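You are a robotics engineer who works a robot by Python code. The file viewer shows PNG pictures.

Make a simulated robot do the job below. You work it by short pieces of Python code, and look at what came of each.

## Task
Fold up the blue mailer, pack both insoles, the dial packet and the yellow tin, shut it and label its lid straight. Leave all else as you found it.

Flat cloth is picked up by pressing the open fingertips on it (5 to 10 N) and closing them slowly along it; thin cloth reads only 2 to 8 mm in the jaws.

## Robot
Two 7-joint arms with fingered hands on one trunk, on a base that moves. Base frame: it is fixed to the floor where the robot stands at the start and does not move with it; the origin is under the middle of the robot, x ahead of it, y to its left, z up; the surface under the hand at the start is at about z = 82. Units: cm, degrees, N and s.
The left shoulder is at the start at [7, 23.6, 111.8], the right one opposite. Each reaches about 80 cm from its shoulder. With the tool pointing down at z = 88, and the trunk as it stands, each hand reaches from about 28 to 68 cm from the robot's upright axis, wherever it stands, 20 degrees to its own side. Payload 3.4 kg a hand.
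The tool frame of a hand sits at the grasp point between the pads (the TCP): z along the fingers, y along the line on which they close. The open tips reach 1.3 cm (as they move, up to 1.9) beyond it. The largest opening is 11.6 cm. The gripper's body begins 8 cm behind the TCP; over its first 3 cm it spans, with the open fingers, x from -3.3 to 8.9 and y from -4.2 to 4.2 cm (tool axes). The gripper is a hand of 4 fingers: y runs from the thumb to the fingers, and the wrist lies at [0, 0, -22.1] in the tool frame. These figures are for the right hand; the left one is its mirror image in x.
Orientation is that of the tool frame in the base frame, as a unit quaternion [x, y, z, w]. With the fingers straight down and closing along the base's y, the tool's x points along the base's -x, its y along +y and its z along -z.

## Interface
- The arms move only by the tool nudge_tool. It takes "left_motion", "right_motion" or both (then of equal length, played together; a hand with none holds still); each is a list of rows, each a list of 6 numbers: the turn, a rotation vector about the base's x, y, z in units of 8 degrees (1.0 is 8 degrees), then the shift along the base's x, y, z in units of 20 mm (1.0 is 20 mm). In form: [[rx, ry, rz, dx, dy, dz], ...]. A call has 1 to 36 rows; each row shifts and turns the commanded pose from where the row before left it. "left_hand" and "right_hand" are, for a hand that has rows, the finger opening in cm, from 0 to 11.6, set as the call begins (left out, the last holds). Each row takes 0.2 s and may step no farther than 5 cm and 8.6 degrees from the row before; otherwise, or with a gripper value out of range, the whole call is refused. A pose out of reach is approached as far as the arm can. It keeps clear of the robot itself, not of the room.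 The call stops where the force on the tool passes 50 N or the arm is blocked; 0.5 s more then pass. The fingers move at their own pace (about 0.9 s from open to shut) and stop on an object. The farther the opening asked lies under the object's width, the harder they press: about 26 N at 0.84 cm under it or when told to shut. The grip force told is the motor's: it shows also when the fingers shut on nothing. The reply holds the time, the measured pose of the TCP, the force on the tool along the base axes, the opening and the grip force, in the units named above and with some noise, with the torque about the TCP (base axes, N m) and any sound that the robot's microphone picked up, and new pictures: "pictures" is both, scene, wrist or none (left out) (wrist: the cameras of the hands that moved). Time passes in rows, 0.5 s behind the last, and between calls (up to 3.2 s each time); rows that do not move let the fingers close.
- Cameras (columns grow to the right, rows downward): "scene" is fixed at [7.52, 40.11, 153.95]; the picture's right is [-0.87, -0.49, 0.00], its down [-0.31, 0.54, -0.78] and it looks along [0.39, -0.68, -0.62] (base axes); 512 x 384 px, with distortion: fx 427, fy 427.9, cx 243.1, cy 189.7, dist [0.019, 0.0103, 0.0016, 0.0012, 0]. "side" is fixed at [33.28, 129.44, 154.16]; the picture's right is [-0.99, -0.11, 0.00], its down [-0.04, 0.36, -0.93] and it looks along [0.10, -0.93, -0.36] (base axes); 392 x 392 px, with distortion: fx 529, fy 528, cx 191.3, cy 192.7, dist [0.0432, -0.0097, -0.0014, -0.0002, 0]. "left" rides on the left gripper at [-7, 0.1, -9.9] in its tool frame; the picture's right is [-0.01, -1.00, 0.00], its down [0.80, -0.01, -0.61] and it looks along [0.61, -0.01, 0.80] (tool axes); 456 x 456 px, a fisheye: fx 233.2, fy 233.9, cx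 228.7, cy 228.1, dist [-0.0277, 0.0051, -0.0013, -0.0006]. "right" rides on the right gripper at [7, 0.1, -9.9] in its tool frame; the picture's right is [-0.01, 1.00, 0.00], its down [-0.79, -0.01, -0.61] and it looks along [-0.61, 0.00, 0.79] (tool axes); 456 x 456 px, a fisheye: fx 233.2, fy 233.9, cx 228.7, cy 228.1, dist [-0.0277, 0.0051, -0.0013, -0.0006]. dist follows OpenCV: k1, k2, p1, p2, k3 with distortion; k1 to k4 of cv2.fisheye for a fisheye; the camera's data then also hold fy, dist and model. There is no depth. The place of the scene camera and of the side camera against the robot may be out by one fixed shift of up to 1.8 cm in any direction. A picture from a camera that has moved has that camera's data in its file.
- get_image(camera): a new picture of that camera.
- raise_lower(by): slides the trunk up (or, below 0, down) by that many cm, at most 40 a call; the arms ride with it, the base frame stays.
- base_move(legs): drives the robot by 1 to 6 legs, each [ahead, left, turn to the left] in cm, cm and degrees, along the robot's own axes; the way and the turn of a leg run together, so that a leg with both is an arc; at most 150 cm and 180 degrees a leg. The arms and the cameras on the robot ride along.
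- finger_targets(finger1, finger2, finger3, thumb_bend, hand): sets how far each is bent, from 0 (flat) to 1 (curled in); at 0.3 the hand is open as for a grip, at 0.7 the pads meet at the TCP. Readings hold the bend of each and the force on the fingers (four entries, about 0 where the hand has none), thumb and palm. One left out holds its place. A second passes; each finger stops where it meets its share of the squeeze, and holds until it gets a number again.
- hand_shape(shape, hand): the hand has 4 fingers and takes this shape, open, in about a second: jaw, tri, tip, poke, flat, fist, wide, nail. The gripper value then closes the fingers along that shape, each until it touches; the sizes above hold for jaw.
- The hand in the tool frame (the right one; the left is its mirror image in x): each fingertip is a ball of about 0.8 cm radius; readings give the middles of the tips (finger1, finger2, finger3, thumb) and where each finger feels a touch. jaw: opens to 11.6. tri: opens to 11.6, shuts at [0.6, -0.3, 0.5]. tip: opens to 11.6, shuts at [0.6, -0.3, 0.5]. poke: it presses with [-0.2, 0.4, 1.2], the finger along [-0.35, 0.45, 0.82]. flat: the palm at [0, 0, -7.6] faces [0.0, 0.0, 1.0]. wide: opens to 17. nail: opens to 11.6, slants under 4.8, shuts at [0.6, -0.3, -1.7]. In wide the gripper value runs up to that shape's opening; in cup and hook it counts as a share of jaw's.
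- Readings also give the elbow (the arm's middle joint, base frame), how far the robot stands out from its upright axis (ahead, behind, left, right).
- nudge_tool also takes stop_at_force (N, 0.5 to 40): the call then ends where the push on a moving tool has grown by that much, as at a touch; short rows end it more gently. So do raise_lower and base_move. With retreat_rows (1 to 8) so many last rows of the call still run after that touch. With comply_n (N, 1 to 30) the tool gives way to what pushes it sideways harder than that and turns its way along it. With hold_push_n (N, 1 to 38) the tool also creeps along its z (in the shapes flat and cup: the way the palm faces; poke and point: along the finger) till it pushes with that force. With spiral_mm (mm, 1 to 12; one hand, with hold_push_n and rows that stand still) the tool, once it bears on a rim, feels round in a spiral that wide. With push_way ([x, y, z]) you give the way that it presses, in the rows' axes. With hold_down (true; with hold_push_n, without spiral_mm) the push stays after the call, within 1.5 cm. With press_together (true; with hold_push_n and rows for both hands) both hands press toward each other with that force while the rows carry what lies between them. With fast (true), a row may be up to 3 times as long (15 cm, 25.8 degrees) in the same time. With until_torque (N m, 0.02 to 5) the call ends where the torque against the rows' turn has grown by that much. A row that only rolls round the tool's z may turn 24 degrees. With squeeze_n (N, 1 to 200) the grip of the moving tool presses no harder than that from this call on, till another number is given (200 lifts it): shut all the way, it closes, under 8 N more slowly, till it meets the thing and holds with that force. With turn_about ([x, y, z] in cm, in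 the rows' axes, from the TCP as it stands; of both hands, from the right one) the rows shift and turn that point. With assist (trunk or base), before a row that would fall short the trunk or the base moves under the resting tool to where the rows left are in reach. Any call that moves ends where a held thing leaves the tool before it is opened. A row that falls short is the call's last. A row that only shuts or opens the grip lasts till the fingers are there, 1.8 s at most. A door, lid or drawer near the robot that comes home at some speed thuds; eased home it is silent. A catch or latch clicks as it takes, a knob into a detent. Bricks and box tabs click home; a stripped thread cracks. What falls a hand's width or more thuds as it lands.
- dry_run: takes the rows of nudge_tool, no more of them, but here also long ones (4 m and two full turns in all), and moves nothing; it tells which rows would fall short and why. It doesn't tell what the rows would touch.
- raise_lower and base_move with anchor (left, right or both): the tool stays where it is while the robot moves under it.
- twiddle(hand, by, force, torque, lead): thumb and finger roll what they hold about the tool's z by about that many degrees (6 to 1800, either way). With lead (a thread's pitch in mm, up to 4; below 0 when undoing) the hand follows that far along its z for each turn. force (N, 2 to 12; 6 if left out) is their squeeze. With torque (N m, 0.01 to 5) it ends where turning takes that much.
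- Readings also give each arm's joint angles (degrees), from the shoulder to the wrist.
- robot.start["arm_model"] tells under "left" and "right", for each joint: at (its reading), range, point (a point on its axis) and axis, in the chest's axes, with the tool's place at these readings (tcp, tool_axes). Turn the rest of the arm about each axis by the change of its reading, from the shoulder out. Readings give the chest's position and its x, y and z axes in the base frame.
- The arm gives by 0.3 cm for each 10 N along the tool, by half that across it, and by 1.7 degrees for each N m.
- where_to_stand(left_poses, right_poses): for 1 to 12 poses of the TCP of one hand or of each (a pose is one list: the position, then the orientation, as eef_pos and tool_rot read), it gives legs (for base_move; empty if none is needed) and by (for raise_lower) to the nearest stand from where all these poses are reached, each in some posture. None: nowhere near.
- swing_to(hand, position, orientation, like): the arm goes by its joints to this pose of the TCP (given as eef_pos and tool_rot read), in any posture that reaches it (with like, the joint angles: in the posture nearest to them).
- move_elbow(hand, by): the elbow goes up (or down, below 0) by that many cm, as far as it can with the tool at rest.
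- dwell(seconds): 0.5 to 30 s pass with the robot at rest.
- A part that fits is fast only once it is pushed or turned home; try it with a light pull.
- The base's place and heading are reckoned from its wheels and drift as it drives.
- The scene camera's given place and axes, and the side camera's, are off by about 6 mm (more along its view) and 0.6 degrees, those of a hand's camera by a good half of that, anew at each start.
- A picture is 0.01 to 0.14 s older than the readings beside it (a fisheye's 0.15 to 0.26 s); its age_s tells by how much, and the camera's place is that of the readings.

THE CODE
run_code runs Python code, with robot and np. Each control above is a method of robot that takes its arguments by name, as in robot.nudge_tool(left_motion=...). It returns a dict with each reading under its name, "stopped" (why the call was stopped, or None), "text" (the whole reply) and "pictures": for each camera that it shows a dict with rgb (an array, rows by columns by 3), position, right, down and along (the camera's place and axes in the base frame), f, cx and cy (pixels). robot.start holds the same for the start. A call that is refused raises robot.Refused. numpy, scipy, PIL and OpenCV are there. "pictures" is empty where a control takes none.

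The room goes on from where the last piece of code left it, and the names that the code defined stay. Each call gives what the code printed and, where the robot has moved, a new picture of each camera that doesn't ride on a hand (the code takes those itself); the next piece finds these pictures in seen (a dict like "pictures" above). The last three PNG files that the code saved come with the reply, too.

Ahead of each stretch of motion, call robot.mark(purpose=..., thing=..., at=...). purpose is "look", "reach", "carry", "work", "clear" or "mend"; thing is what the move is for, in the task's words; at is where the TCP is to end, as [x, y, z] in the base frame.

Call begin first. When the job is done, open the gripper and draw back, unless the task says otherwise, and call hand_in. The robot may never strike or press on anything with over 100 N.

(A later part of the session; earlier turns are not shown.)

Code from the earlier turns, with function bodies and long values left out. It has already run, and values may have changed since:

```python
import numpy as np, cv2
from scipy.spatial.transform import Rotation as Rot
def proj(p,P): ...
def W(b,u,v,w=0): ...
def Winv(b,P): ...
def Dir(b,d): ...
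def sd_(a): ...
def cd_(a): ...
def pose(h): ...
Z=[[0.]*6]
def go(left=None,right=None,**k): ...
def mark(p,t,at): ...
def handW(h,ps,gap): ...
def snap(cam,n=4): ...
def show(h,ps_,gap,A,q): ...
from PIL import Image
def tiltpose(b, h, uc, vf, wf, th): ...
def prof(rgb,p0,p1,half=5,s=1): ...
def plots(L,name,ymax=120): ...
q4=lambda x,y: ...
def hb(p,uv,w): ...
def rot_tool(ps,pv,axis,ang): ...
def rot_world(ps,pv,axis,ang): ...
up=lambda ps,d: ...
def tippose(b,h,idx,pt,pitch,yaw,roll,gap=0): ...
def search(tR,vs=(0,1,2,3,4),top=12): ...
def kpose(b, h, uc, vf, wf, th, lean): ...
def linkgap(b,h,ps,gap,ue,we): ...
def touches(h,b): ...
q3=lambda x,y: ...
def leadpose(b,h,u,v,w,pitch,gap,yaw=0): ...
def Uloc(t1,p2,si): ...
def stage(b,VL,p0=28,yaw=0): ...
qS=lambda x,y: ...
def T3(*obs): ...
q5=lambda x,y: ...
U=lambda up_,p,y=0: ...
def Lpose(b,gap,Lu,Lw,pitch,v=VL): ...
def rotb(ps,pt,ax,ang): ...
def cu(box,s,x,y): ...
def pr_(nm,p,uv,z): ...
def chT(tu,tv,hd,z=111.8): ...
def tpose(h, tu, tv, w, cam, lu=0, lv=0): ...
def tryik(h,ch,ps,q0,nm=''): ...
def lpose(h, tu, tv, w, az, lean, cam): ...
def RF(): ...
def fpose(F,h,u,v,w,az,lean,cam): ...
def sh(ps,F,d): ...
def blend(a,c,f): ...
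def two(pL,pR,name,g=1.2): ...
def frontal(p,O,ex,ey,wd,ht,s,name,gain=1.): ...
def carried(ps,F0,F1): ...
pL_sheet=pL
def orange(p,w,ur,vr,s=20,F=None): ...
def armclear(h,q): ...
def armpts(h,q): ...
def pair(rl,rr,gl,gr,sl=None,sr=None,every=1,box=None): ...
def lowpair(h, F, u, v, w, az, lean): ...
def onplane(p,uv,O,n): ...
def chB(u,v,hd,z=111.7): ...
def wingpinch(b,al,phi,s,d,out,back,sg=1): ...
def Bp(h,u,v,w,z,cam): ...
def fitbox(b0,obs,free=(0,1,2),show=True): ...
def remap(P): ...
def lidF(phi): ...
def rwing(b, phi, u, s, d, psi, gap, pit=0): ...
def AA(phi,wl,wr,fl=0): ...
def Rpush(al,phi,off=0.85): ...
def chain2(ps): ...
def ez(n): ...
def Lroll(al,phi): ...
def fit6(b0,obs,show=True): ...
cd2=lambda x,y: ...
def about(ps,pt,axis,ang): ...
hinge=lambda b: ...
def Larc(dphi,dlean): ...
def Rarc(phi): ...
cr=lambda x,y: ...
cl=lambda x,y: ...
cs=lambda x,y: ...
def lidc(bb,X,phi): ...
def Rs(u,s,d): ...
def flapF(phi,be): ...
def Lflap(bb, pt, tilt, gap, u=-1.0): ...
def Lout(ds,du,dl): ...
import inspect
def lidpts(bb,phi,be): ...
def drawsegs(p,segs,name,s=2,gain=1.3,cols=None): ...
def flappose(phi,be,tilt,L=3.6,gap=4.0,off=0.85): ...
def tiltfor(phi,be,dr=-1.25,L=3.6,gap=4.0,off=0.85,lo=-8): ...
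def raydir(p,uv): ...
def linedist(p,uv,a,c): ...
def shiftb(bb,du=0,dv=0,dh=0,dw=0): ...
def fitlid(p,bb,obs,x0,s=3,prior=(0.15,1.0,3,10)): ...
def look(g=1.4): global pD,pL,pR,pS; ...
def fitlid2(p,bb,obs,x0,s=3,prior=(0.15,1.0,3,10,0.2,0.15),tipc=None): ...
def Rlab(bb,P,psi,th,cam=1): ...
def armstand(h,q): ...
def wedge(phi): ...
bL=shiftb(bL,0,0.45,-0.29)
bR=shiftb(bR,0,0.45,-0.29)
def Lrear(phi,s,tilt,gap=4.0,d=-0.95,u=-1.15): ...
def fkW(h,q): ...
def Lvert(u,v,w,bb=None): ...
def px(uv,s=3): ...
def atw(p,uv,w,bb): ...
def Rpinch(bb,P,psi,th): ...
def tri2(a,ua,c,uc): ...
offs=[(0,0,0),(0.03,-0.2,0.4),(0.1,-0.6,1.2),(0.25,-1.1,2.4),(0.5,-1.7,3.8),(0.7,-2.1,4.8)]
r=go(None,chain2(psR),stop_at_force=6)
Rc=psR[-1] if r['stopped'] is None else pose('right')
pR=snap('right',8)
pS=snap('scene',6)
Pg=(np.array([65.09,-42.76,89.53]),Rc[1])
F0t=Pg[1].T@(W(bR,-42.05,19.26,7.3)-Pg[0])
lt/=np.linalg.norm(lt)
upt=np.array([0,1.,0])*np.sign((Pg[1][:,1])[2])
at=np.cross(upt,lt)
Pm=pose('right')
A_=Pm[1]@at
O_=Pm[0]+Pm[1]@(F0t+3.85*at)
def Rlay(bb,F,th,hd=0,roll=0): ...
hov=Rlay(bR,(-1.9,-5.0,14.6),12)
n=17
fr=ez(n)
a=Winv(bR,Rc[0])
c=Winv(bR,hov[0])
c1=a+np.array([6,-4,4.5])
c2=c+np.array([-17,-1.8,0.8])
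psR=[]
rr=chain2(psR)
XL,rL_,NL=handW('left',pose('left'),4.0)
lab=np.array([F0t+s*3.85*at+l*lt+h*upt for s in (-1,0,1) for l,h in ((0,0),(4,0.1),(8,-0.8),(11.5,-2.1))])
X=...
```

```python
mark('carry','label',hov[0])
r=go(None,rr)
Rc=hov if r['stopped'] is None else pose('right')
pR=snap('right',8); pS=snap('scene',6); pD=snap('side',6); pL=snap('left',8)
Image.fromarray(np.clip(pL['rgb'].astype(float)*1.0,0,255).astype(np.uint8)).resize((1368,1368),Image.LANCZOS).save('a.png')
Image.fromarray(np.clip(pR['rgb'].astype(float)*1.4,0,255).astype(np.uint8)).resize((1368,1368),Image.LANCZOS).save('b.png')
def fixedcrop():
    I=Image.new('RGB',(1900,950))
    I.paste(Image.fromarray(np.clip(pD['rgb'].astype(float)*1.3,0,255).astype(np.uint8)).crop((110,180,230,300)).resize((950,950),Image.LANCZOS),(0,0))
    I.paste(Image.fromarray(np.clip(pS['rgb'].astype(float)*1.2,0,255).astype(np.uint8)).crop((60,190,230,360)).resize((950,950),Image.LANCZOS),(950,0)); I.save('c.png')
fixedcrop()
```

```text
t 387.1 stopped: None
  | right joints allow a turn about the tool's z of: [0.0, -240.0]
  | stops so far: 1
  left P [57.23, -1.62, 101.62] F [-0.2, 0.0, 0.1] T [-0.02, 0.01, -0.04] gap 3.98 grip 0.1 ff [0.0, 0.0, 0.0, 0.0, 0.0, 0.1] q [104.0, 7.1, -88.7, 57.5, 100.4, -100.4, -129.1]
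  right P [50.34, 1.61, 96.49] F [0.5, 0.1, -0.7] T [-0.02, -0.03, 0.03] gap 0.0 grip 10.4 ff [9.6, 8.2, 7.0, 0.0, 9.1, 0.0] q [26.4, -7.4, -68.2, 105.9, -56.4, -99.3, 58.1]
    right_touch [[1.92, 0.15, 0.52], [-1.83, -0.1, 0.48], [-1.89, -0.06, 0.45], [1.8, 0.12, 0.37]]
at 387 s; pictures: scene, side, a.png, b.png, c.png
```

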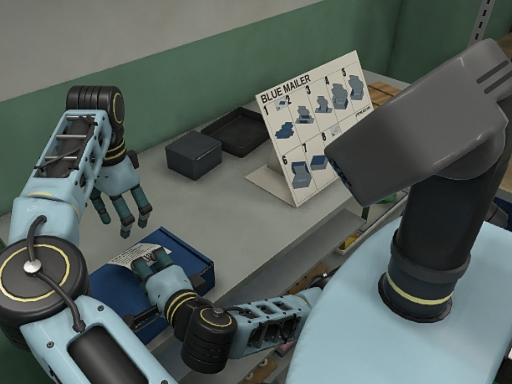

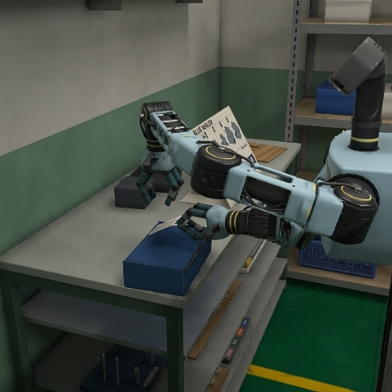

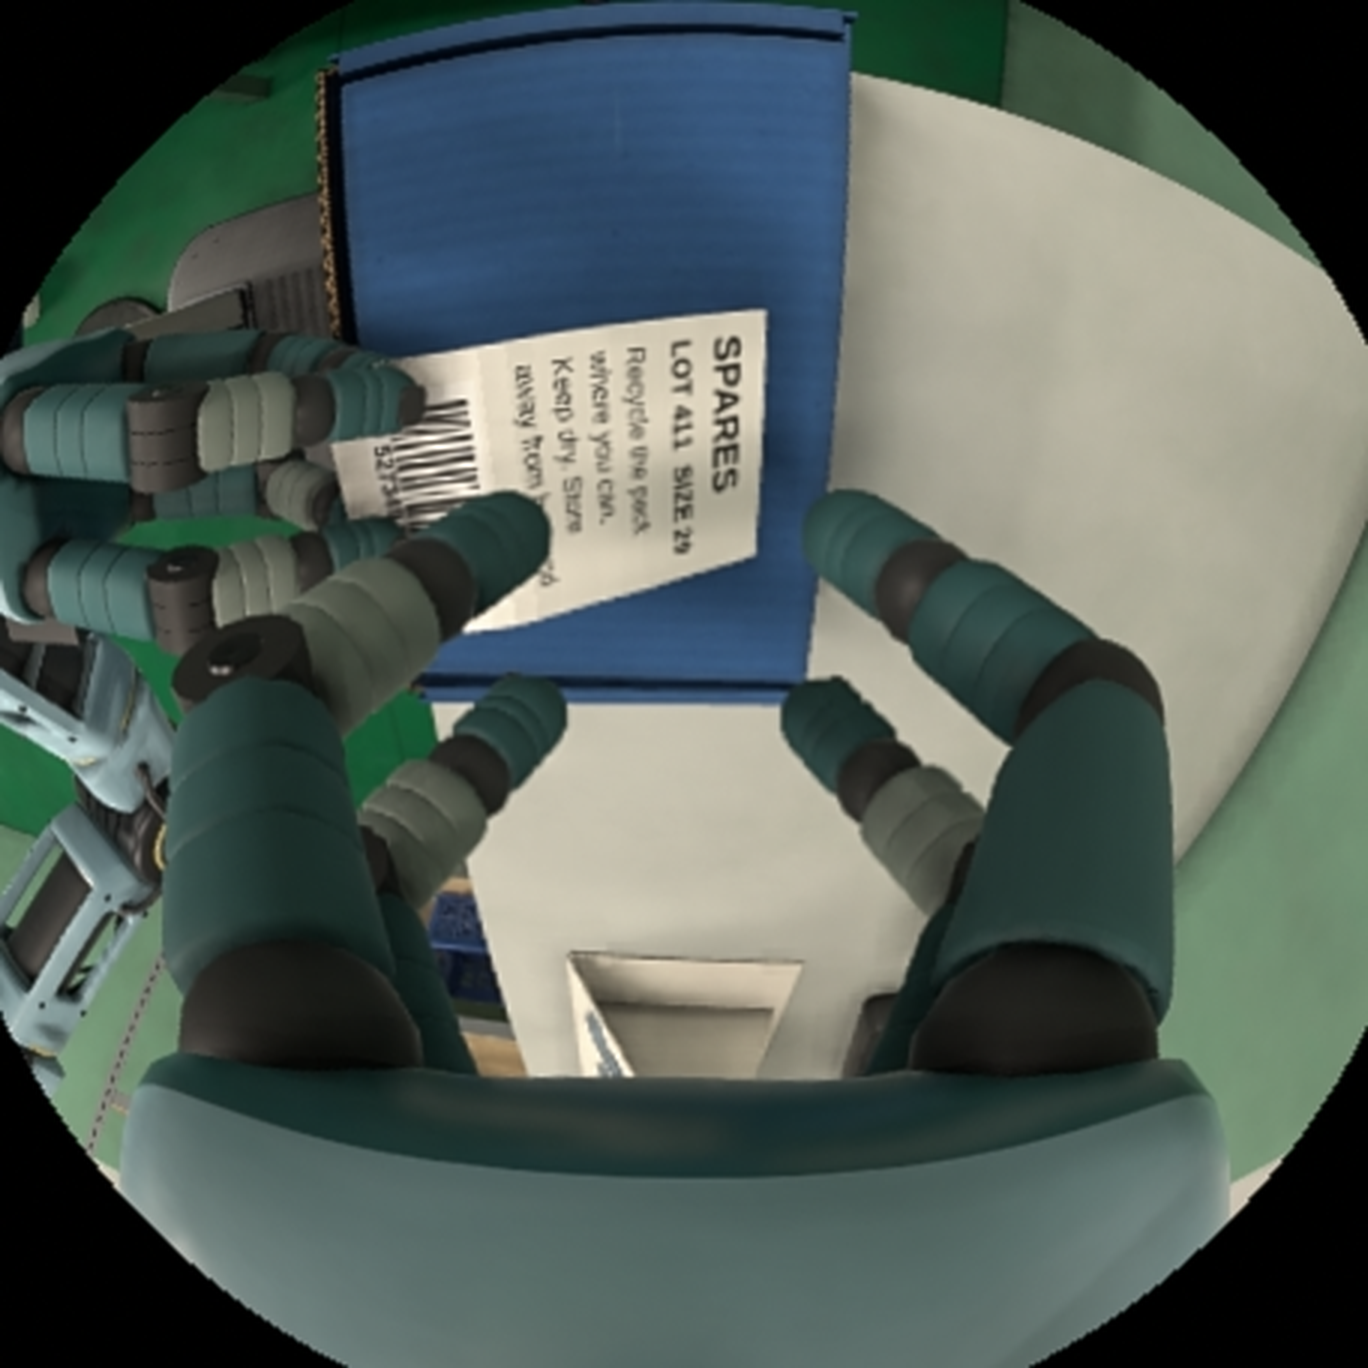

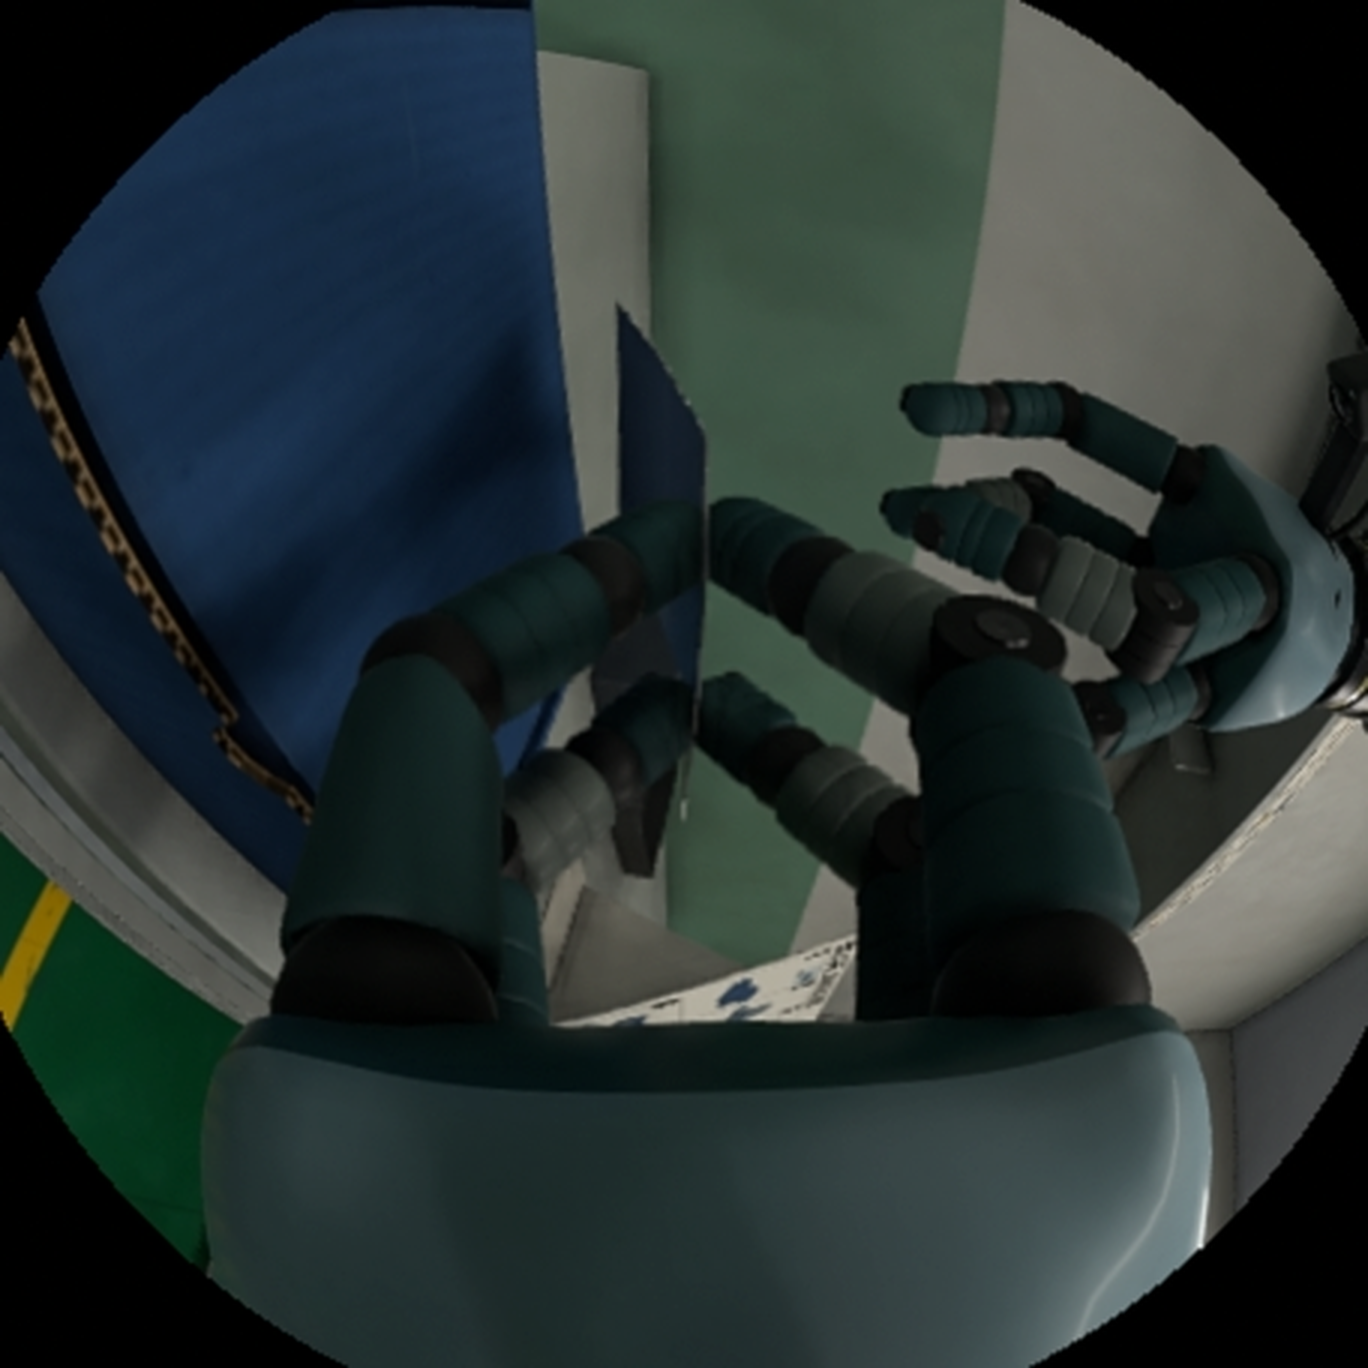

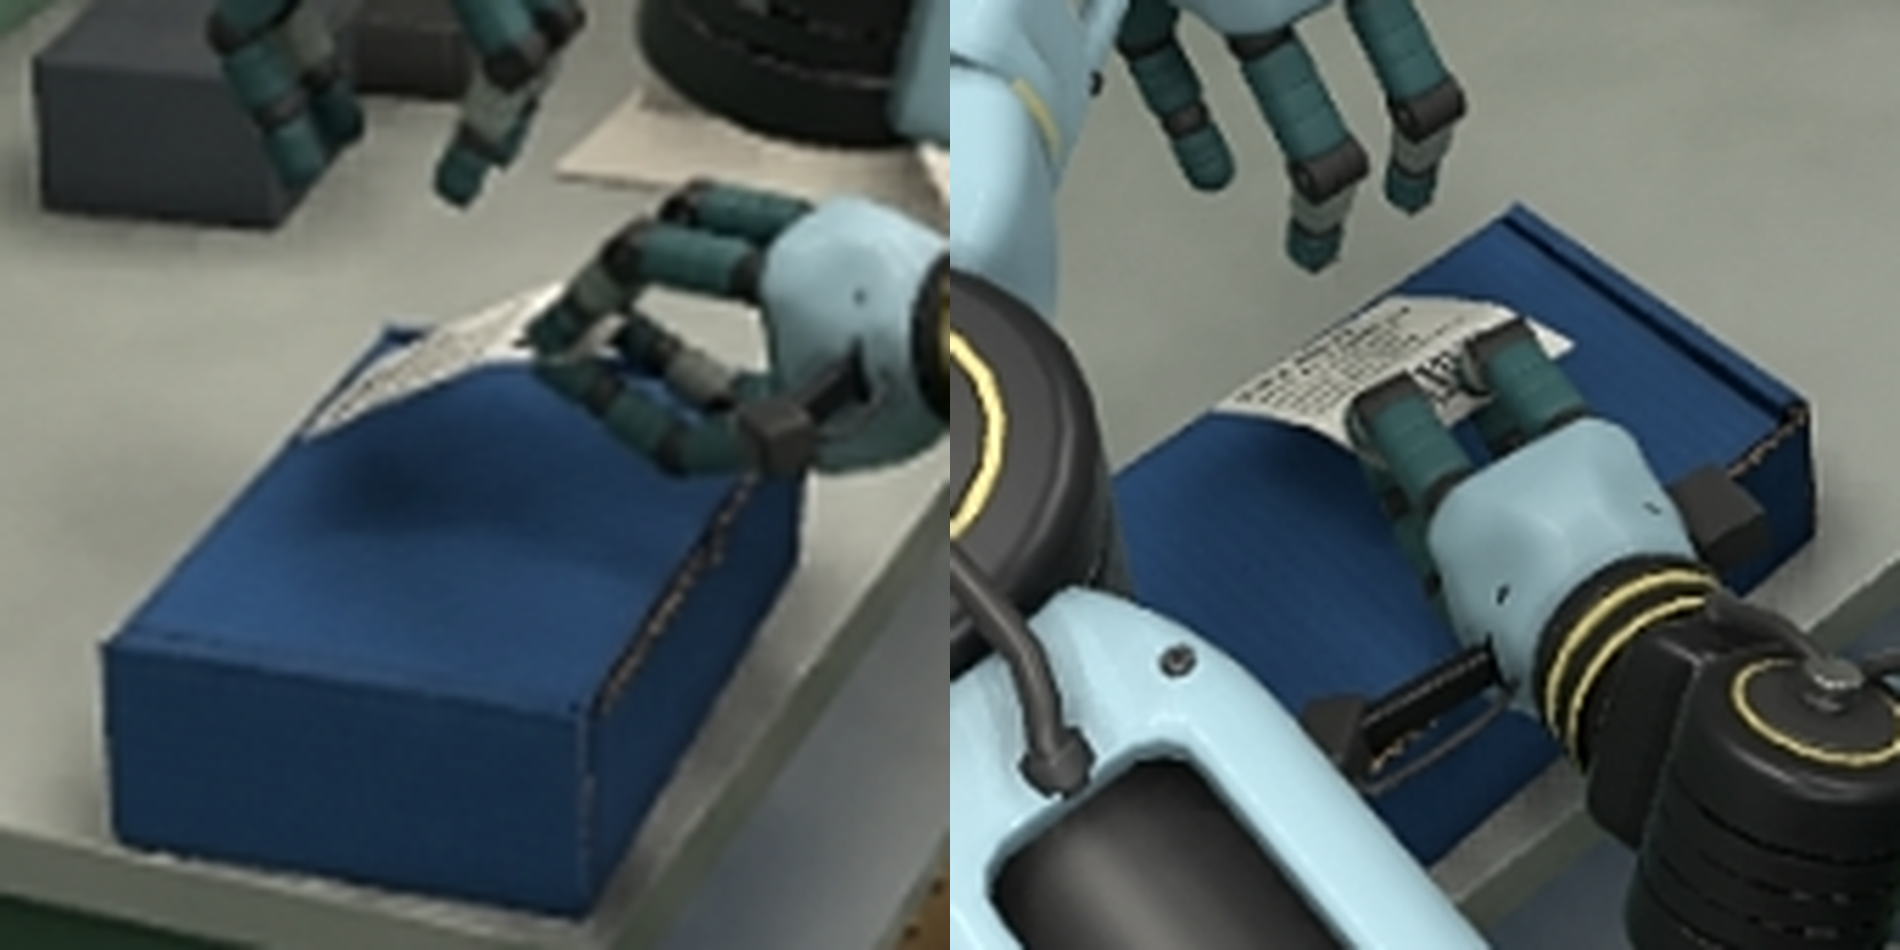

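```python
from scipy.ndimage import map_coordinates, gaussian_filter1d
def edgepts(p,A,B,n=15,half=4,sign=0,ch=None,t0=0.08,t1=0.92):
    """subpixel image edge near the projection of the 3D segment A-B"""
    img=p['rgb'].astype(float); g=img.mean(2) if ch is None else img[...,ch]; out=[]
    for t in np.linspace(t0,t1,n):
        c=np.array(proj(p,A+(B-A)*t)).ravel()[:2]; d=np.array(proj(p,A+(B-A)*(t+0.01))).ravel()[:2]-c; d/=np.linalg.norm(d); nn=np.array([-d[1],d[0]])
        s=np.arange(-half,half+0.01,0.1); v=np.mean([map_coordinates(g,[(c[1]+k*d[1])+s*nn[1],(c[0]+k*d[0])+s*nn[0]],order=3) for k in (-1,0,1)],0)
        gr=gaussian_filter1d(v,5,order=1); k=np.argmax(np.abs(gr) if sign==0 else sign*gr); out.append(c+s[k]*nn)
    return np.array(out)
def lineat(p,uvs,w,bb):
    Y=np.array([atw(p,uv,w,bb) for uv in uvs]); return Y
def rep(nm,Y,ax):
    k=np.polyfit(Y[:,ax],Y[:,1-ax],1); res=Y[:,1-ax]-np.polyval(k,Y[:,ax]); print(nm,'at0 %.2f slope %.2f deg rms %.3f range %.1f..%.1f'%(k[1],np.degrees(np.arctan(k[0])),res.std(),Y[:,ax].min(),Y[:,ax].max())); return k
rep('back',lineat(pL,edgepts(pL,W(bL,-10.5,8.2,7.4),W(bL,10.5,8.2,7.4),n=14,ch=0,t0=0.5,t1=0.97),7.4,bL),0)
E=np.vstack([edgepts(pL,W(bL,-10.5,8.2,7.4),W(bL,10.5,8.2,7.4),n=14,ch=0,t0=0.38,t1=0.97),edgepts(pL,W(bL,-10.5,8.2,7.4),W(bL,10.5,8.2,7.4),n=4,ch=0,t0=0.0,t1=0.08)])
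rep('back all',lineat(pL,E,7.4,bL),0)
for nm,uv in (('lid BL',(843,40)),('lid FL',(343,88)),('lid BR',(805,682)),('lid FR',(428,678)),('box BL',(858,15)),('box FL',(318,70)),('box outer R',(600,703)),('box outer R2',(760,705)),('box outer L',(700,2))):
    print(nm,atw(pL,px(uv),7.4,bL).round(2))
X,e=tri2(pL,px((767,309)),pR,px((617,301))); print('label BL',Winv(bL,X).round(2),Winv(bR,X).round(2),e)
for w in (9.8,10.2,10.6): print(w,atw(pL,px((767,309)),w,bL).round(2),atw(pL,px((755,555)),w,bL).round(2))
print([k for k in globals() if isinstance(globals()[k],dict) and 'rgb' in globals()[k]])
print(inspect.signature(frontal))
```

```text
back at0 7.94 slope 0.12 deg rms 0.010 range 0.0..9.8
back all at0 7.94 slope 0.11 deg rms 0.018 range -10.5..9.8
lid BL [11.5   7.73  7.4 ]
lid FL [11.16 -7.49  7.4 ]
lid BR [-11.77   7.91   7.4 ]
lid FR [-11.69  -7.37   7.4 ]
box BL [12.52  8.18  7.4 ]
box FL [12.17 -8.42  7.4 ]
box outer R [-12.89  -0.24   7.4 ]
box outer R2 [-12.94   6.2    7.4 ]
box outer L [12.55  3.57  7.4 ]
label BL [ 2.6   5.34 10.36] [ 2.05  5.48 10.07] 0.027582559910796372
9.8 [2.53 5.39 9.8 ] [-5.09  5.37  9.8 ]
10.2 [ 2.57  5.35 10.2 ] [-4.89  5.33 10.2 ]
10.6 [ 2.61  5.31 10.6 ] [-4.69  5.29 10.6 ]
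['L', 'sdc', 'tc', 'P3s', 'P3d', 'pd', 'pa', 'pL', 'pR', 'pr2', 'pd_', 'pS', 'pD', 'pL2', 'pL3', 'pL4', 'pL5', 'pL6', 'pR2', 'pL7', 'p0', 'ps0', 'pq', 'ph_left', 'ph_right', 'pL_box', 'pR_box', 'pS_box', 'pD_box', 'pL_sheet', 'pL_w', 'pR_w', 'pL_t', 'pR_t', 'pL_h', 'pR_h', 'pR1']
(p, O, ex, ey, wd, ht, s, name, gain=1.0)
at 387 s; pictures: none, as the robot has not moved
```

```python
Image.fromarray(np.clip(pL_sheet['rgb'].astype(float)*1.0,0,255).astype(np.uint8)).resize((1368,1368),Image.LANCZOS).save('a.png')
s0=robot.start['pictures']['scene']
Image.fromarray(np.clip(s0['rgb'].astype(float),0,255).astype(np.uint8)).crop((250,40,400,215)).resize((150*7,175*7),Image.LANCZOS).save('b.png')
Image.fromarray(np.clip(pR['rgb'].astype(float)*1.5,0,255).astype(np.uint8)).crop((170,290,300,350)).resize((1300,600),Image.LANCZOS).save('c.png')
```

```text
at 387 s; pictures: a.png, b.png, c.png
```

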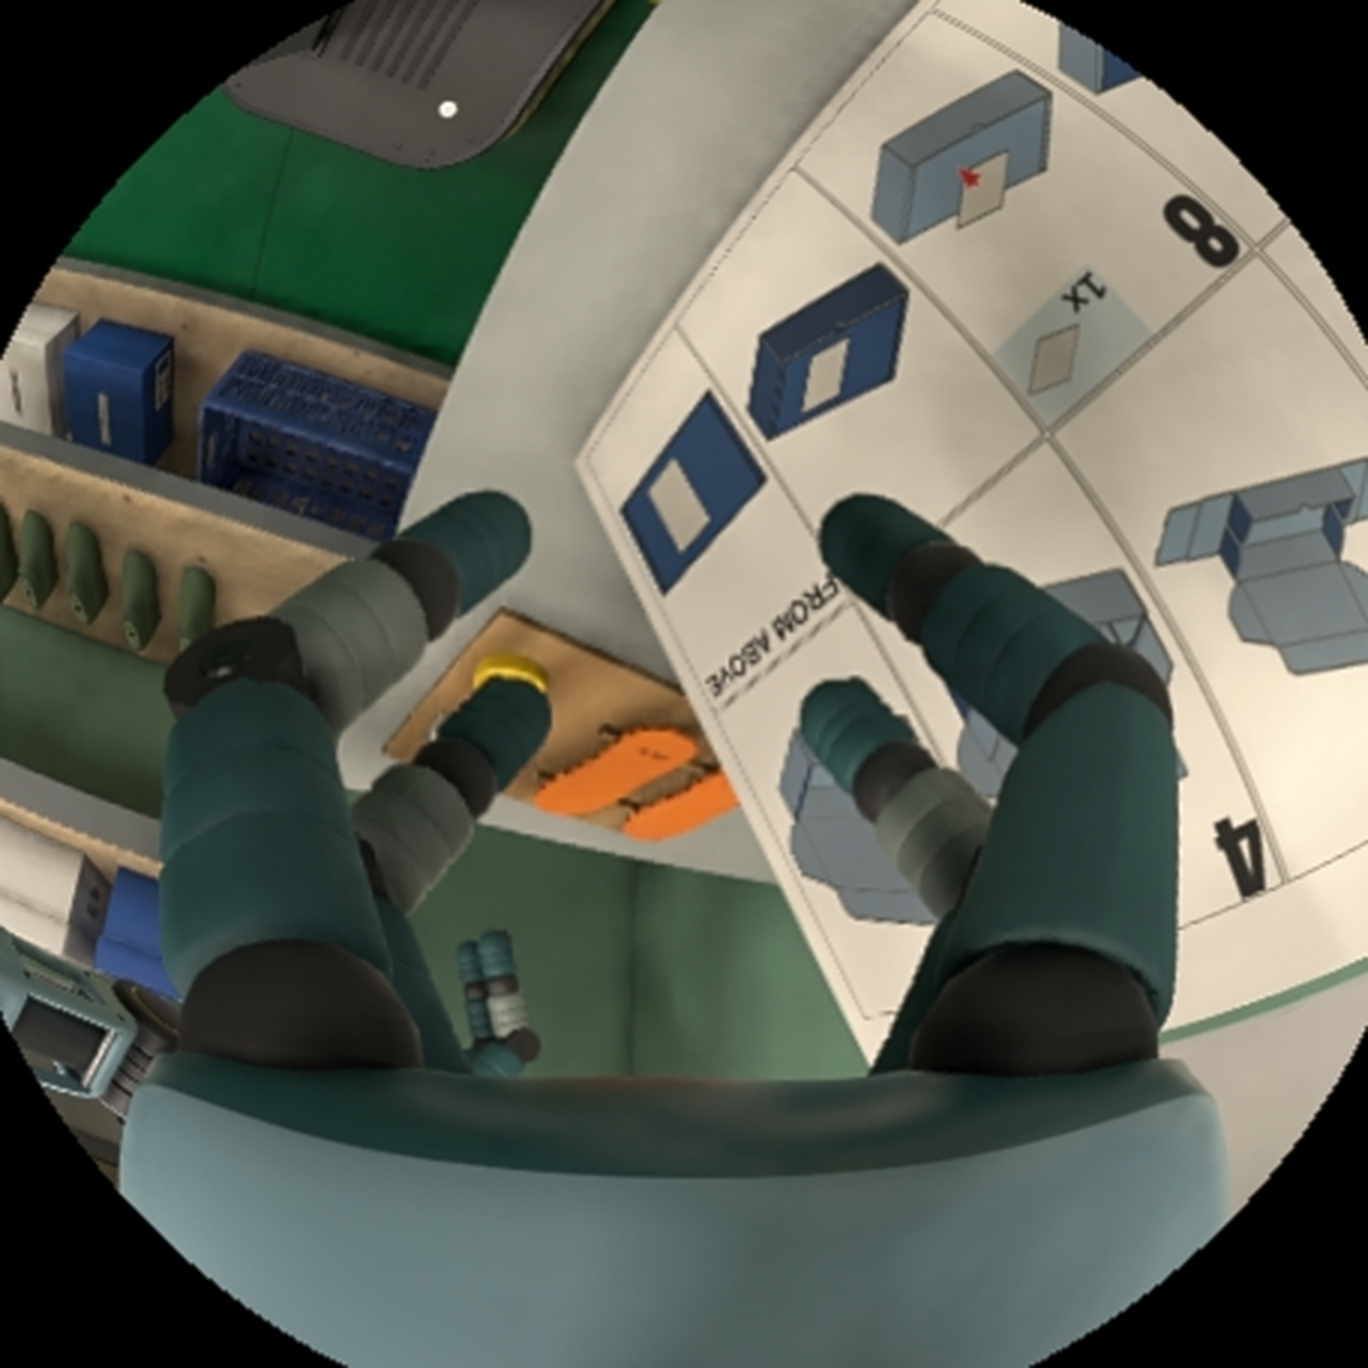

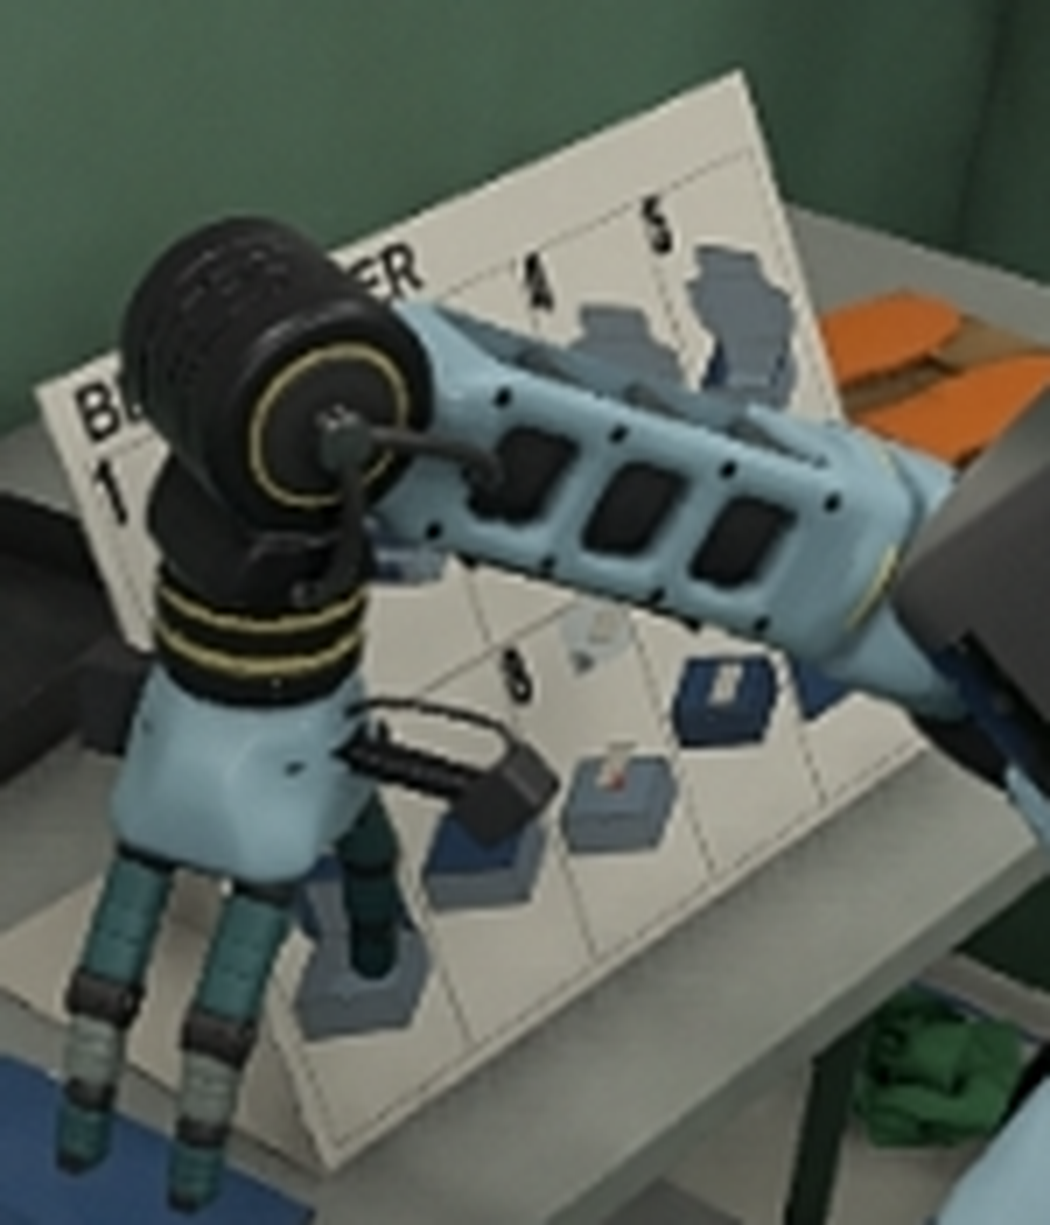

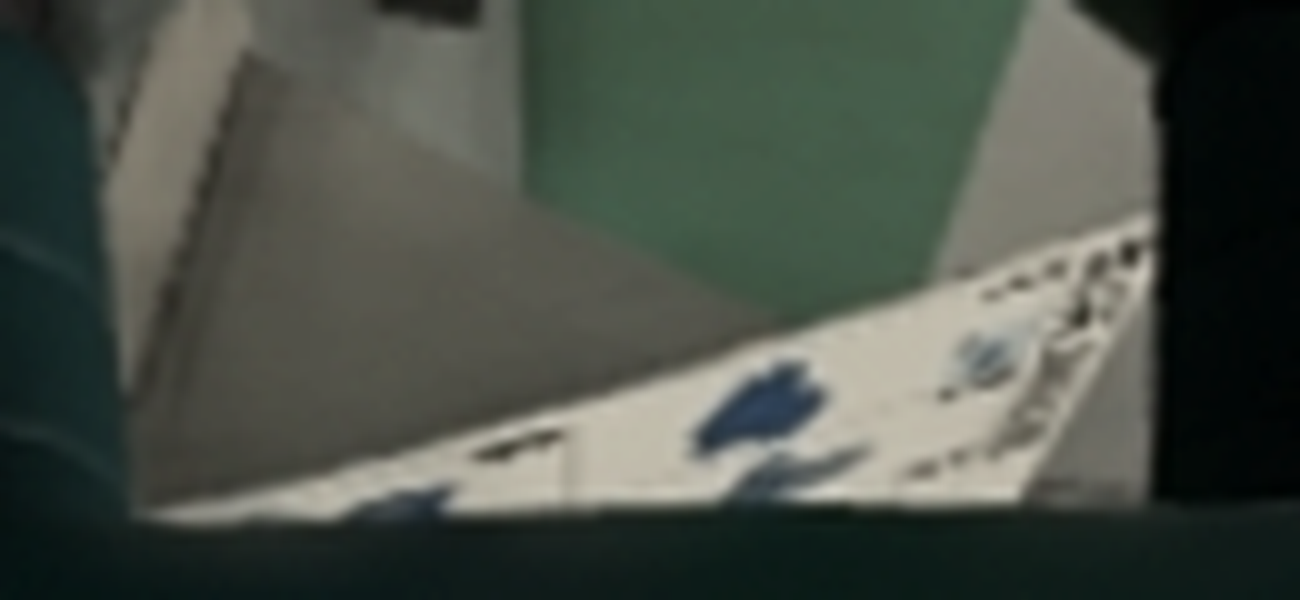

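```python
import cv2
def nrm(p,uv):
    d=raydir(p,px(uv)); return [d@np.array(p['right'])/(d@np.array(p['along'])),d@np.array(p['down'])/(d@np.array(p['along']))]
def place(box,lab):
    Hh=cv2.getPerspectiveTransform(np.float32([nrm(pL_sheet,u) for u in box]),np.float32([[12.6,-8.2],[-12.6,-8.2],[-12.6,8.2],[12.6,8.2]]))
    Y=cv2.perspectiveTransform(np.float32([[nrm(pL_sheet,u) for u in lab]]),Hh)[0]; print(Y.round(2).tolist(),'centre',Y.mean(0).round(2))
place([(710,391),(621,511),(665,594),(766,480)],[(672,457),(648,488),(682,552),(710,520)])
place([(909,294),(776,353),(770,440),(893,378)],[(848,338),(815,357),(803,412),(836,394)])
Image.fromarray(np.clip(pL_sheet['rgb'].astype(float)*1.2,0,255).astype(np.uint8)).crop((195,75,315,205)).resize((1200,1300),Image.LANCZOS).save('a.png')
```

```text
[[1.2999999523162842, -6.420000076293945], [-5.489999771118164, -6.550000190734863], [-5.699999809265137, 5.639999866485596], [1.5499999523162842, 5.71999979019165]] centre [-2.08 -0.4 ]
[[0.9599999785423279, -4.739999771118164], [-5.210000038146973, -4.019999980926514], [-6.420000076293945, 5.880000114440918], [0.07999999821186066, 5.570000171661377]] centre [-2.65  0.67]
at 387 s; pictures: a.png
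```

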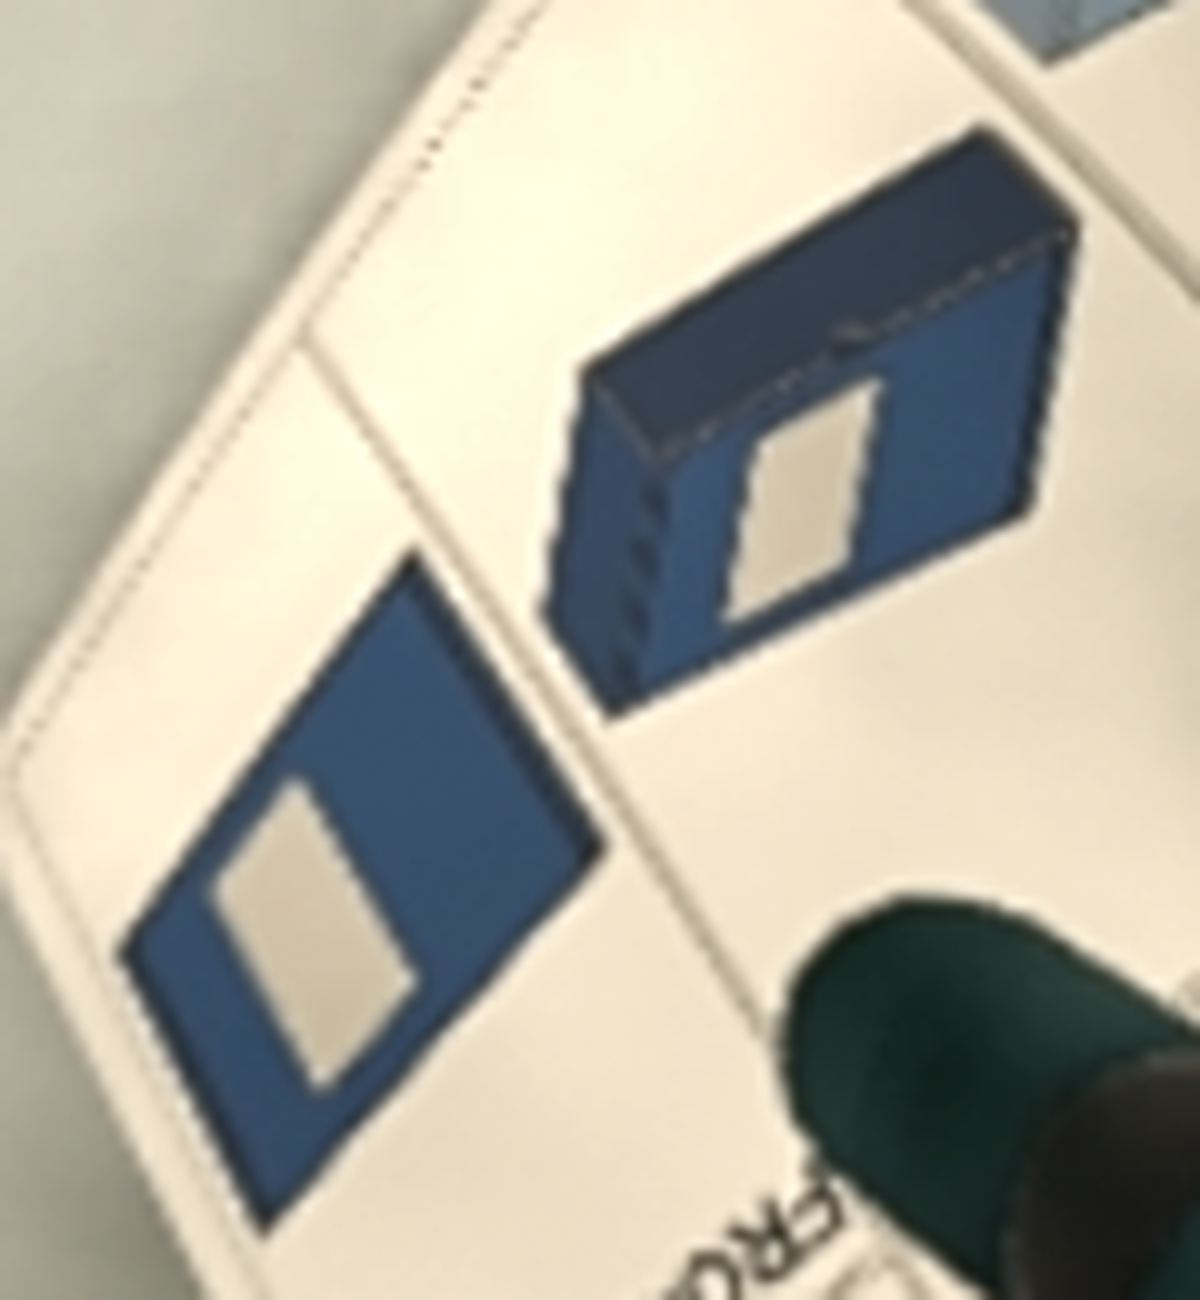

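```python
def c10(L): return [((195+x/10)*3,(75+y/10)*3) for x,y in L]
place(c10([(415,545),(113,957),(264,1238),(611,850)]),c10([(296,773),(208,885),(318,1097),(420,983)]))
place(c10([(1082,220),(655,462),(610,722),(1032,518)]),c10([(882,373),(758,438),(722,628),(848,562)]))
from scipy.optimize import minimize, brentq
LL=11.6
def shape(h,th,K,n=6,floor=True,flatn=0):
    ds=LL/n
    def pts(a):
        ang=np.radians(th)+np.r_[0,np.cumsum(a)]; return np.r_[0,np.cumsum(ds*np.cos(ang))],h-np.r_[0,np.cumsum(ds*np.sin(ang))],ang
    def E(a):
        x,z,_=pts(a); e=0.5*K*np.sum(a*a)/ds+np.sum((z[1:]+z[:-1])/2)*ds
        if floor: e+=300*np.sum(np.minimum(z,0)**2)
        if flatn: e+=300*np.sum(z[-flatn-1:]**2)
        return e
    o=minimize(E,np.zeros(n-1),method='BFGS'); return pts(o.x)
K=brentq(lambda K:shape(0,12,K,floor=False)[1][-1]+4.45,100,5000); print('K',K,[a.round(2) for a in shape(0,12,K,floor=False)])
def lowclear(ps_,gap):
    X,r_,N=handW('right',ps_,gap); Y=Winv(bR,X)
    d=np.linalg.norm(np.maximum(np.abs(Y-np.array([0,0,3.75]))-np.array([12.6,8.3,3.75]),0),axis=1)-r_; return d.min(),N[d.argmin()]
for th in (12,20,28,35):
    for h in (5,4,3.5,3,2.5,2):
        x,z,ang=shape(h,th,K); x2,_,_=shape(h,th,K,flatn=1); ps_=Rlay(bR,(-2.9,5.85-x[-1],7.5+h),th)
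        print(th,h,'span %.2f (%.2f) far z %.2f ang %.0f'%(x[-1],x2[-1],z[-1],np.degrees(ang[-1])),'clear %.2f %s / %.2f'%(*lowclear(ps_,0),lowclear(ps_,1.0)[0]))
```

```text
[[1.7799999713897705, -5.949999809265137], [-5.460000038146973, -6.150000095367432], [-5.880000114440918, 5.539999961853027], [1.7999999523162842, 5.690000057220459]] centre [-1.94 -0.22]
[[2.190000057220459, -5.389999866485596], [-5.340000152587891, -5.690000057220459], [-5.53000020980835, 5.699999809265137], [2.119999885559082, 5.53000020980835]] centre [-1.64  0.04]
K 662.2302093448155 [array([ 0.  ,  1.89,  3.72,  5.49,  7.22,  8.94, 10.65]), array([ 0.  , -0.4 , -1.04, -1.81, -2.67, -3.55, -4.45]), array([0.21, 0.33, 0.41, 0.46, 0.48, 0.48])]
12 5 span 10.65 (10.11) far z 0.55 ang 28 clear 0.60 prox / 0.25
12 4 span 10.85 (10.70) far z -0.00 ang 24 clear -0.40 prox / -0.75
12 3.5 span 11.04 (10.93) far z -0.00 ang 19 clear -0.90 prox / -1.05
12 3 span 11.20 (11.12) far z -0.00 ang 15 clear -1.05 prox / -1.05
12 2.5 span 11.32 (11.27) far z -0.01 ang 11 clear -1.05 prox / -1.05
12 2 span 11.42 (11.39) far z -0.01 ang 7 clear -1.05 prox / -1.01
20 5 span 10.45 (10.20) far z -0.00 ang 27 clear 1.00 prox / 0.67
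20 4 span 10.88 (10.73) far z -0.01 ang 18 clear -0.00 prox / -0.33
20 3.5 span 11.05 (10.94) far z -0.01 ang 14 clear -0.50 prox / -0.78
20 3 span 11.18 (11.11) far z -0.01 ang 10 clear -0.96 prox / -0.91
20 2.5 span 11.28 (11.24) far z -0.01 ang 6 clear -0.92 dist / -0.92
20 2 span 11.35 (11.34) far z -0.01 ang 2 clear -0.92 dist / -0.92
28 5 span 10.45 (10.21) far z -0.01 ang 22 clear 1.45 prox / 1.16
28 4 span 10.83 (10.71) far z -0.01 ang 14 clear 0.45 prox / 0.21
28 3.5 span 10.97 (10.89) far z -0.01 ang 9 clear -0.02 prox / -0.18
28 3 span 11.08 (11.04) far z -0.01 ang 5 clear -0.44 prox / -0.55
28 2.5 span 11.16 (11.15) far z -0.02 ang 1 clear -0.73 dist / -0.92
28 2 span 11.24 (11.24) far z -0.01 ang -0 clear -0.92 dist / -0.92
35 5 span 10.39 (10.17) far z -0.01 ang 18 clear 1.88 prox / 1.64
35 4 span 10.73 (10.63) far z -0.01 ang 9 clear 0.90 prox / 0.72
35 3.5 span 10.85 (10.80) far z -0.02 ang 5 clear 0.44 prox / 0.31
35 3 span 10.94 (10.93) far z -0.02 ang 1 clear 0.01 prox / -0.19
35 2.5 span 11.03 (11.04) far z -0.01 ang -0 clear -0.40 dist / -0.69
35 2 span 11.13 (11.13) far z -0.00 ang -0 clear -0.90 dist / -0.90
at 387 s; pictures: none, as the robot has not moved
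```

```python
def imgline(p,a,c,n=20,half=3,ch=None,sign=0):
    img=p['rgb'].astype(float); g=img.mean(2) if ch is None else img[...,ch]; out=[]; a=np.array(a,float); c=np.array(c,float); d=(c-a)/np.linalg.norm(c-a); nn=np.array([-d[1],d[0]])
    for t in np.linspace(0,1,n):
        m=a+(c-a)*t; s=np.arange(-half,half+0.01,0.1); v=np.mean([map_coordinates(g,[(m[1]+k*d[1])+s*nn[1],(m[0]+k*d[0])+s*nn[0]],order=3) for k in (-1,0,1)],0)
        gr=gaussian_filter1d(v,5,order=1); k=np.argmax(np.abs(gr) if sign==0 else sign*gr); out.append(m+s[k]*nn)
    return np.array(out)
def planeof(p,E):
    D=np.array([raydir(p,e)/np.linalg.norm(raydir(p,e)) for e in E]); n_=np.linalg.svd(D)[2][-1]; print('  rms deg %.3f'%np.degrees((D@n_).std())); return n_
def line3(pa,Ea,pb,Eb,bb):
    n1,n2=planeof(pa,Ea),planeof(pb,Eb); d=np.cross(n1,n2); d/=np.linalg.norm(d); ua=Dir(bb,(1,0,0)); d*=np.sign(d@ua)
    X=np.linalg.solve(np.array([n1,n2,ua]),[n1@np.array(pa['position']),n2@np.array(pb['position']),ua@W(bb,-2,0,0)])
    db=Winv(bb,X+d)-Winv(bb,X); print('at',Winv(bb,X).round(2),'heading %.2f slope %.2f'%(np.degrees(db[1]),np.degrees(db[2]))); return X,d
print('label far'); line3(pL,imgline(pL,px((766,325)),px((756,540)),ch=0),pR,imgline(pR,px((617,325)),px((621,485)),ch=0),bL)
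print('box back'); line3(pL,np.vstack([imgline(pL,px((851,85)),px((845,270)),ch=0),imgline(pL,px((845,270)),px((830,480)),ch=0),imgline(pL,px((816,600)),px((808,670)),n=6,ch=0)]),pR,np.vstack([imgline(pR,px((538,70)),px((553,290)),ch=0),imgline(pR,px((553,290)),px((580,510)),ch=0)]),bL)
Pm=pose('right'); print(Winv(bR,Pm[0]+Pm[1]@F0t).round(2),Rot.from_matrix(Pm[1]@Rc[1].T).as_rotvec(degrees=True).round(2))
```

```text
label far
  rms deg 0.055
  rms deg 0.031
at [-2.    5.35 10.1 ] heading -0.30 slope 3.46
box back
  rms deg 0.034
  rms deg 0.020
at [-2.    7.92  7.48] heading 0.05 slope 0.26
[-1.96 -4.89 14.59] [ 0.24  0.25 -0.07]
at 387 s; pictures: none, as the robot has not moved
```

```python
Pm=pose('right')
aw=Dir(bL,(1,-0.006,0.056)); aw/=np.linalg.norm(aw)
at=Pm[1].T@aw; lt=lt-(lt@at)*at; lt/=np.linalg.norm(lt); upt=np.cross(lt,at)
print(at.round(3),lt.round(3),upt.round(3), 'pitch now',np.degrees(np.arcsin(-(Pm[1]@lt)[2])))
lh=np.cross(aw,[0,0,1.]); lh/=np.linalg.norm(lh); lh*=np.sign(lh@Dir(bL,(0,1,0))); uh=np.cross(lh,aw)
Xf=W(bL,-1.17,5.35,10.15); F0w=Xf-10.65*lh+4.5*uh; F0w[2]=(Pm[0]+Pm[1]@F0t)[2]
print('F0 old',F0t.round(2)); F0t=Pm[1].T@(F0w-Pm[0]); print('F0 new',F0t.round(2),Winv(bL,F0w).round(2))
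LIDZ=F0w[2]-4.5-2.67; print('lid z',LIDZ,LIDZ-bR[3])
bX=[bL[0],bL[1],bL[2]+0.05*0,LIDZ]
UT,VT=-2.05,5.75
def laypose(h,th):
    x,z,ang=shape(h,th,K); return Rlay(bX,(UT,VT-x[-1],h),th),z[-1],x[-1]
seqs=[(6.9,14),(6.5,16.5),(6.2,18),(5.7,20.5),(5.1,23.5),(4.55,26.5),(4.2,28)]
LP=[laypose(*s) for s in seqs]
for s,(ps_,zf,sp) in zip(seqs,LP): print(s,'far z %.2f span %.2f'%(zf,sp),'clear %.2f %s'%lowclear(ps_,0),Winv(bR,ps_[0]).round(2))
half=((Rc[0]+LP[0][0][0])/2,blend(Rc,LP[0][0],0.5))
psR=[Rc,half]+[l[0] for l in LP]
rr=chain2(psR); print(np.array(rr).round(2)); pair(Z*len(rr),rr,4,0,sr=Rc,every=3); print(robot.dry_run(right_motion=rr)['text'])
```

```text
[ 0.968  0.051 -0.244] [0.245 0.001 0.97 ] [-0.05   0.999  0.012] pitch now 12.246019360145967
F0 old [-1.36  0.05 -0.43]
F0 new [-1.45 -0.01 -0.69] [-1.49 -5.3  14.88]
lid z 89.52001425711754 7.419406784900701
(6.9, 14) far z 2.11 span 10.51 clear 2.31 prox [-1.33 -3.65 14.02]
(6.5, 16.5) far z 1.29 span 10.31 clear 2.02 prox [-1.33 -3.47 13.58]
(6.2, 18) far z 0.75 span 10.18 clear 1.79 prox [-1.33 -3.35 13.25]
(5.7, 20.5) far z -0.00 span 10.06 clear 1.41 prox [-1.33 -3.25 12.71]
(5.1, 23.5) far z -0.00 span 10.41 clear 0.96 prox [-1.33 -3.62 12.06]
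(4.55, 26.5) far z -0.01 span 10.65 clear 0.57 prox [-1.32 -3.89 11.47]
(4.2, 28) far z -0.01 span 10.77 clear 0.30 prox [-1.32 -4.02 11.09]
[[-0.16  0.17 -0.02  0.12 -0.19 -0.09]
 [-0.16  0.17 -0.02  0.12 -0.19 -0.09]
 [ 0.07  0.3  -0.    0.09 -0.02 -0.22]
 [ 0.04  0.18  0.    0.06 -0.01 -0.16]
 [ 0.07  0.3   0.    0.05 -0.01 -0.27]
 [ 0.08  0.37  0.   -0.18  0.04 -0.32]
 [ 0.08  0.37  0.   -0.13  0.03 -0.3 ]
 [ 0.04  0.18 -0.   -0.06  0.01 -0.19]]
l [-15.1  13.8  19.6] e0.0 st38.6 q[ 104    6  -89   56  100 -100 -130] r [-14.3   6.5  14.3] e0.0 st27.4 q[ 27  -7 -67 105 -55 -99  57]  mut 3.8
l [-15.1  13.8  19.6] e0.0 st38.6 q[ 104    6  -89   56  100 -100 -130] r [-14.6   7.1  13.4] e0.0 st27.7 q[  27   -8  -65  105  -52 -100   53]  mut 3.7
l [-15.1  13.8  19.6] e0.0 st38.6 q[ 104    6  -89   56  100 -100 -130] r [-14.6   6.6  11.6] e0.0 st28.8 q[  25  -11  -62  104  -47 -103   49]  mut 4.4
l [-15.1  13.8  19.6] e0.0 st38.6 q[ 104    6  -89   56  100 -100 -130] r [-14.6   6.4  11.2] e0.0 st29.0 q[  25  -11  -62  104  -46 -104   48]  mut 4.6
every row is in reach
right fingertips at the last pose, as now bent (base frame): [[51.8, 2.4, 93.3], [50.1, -0.9, 93.7], [49.6, -0.9, 92.7], [51.2, 2.4, 92.2]]
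at 387 s; pictures: scene, side
```

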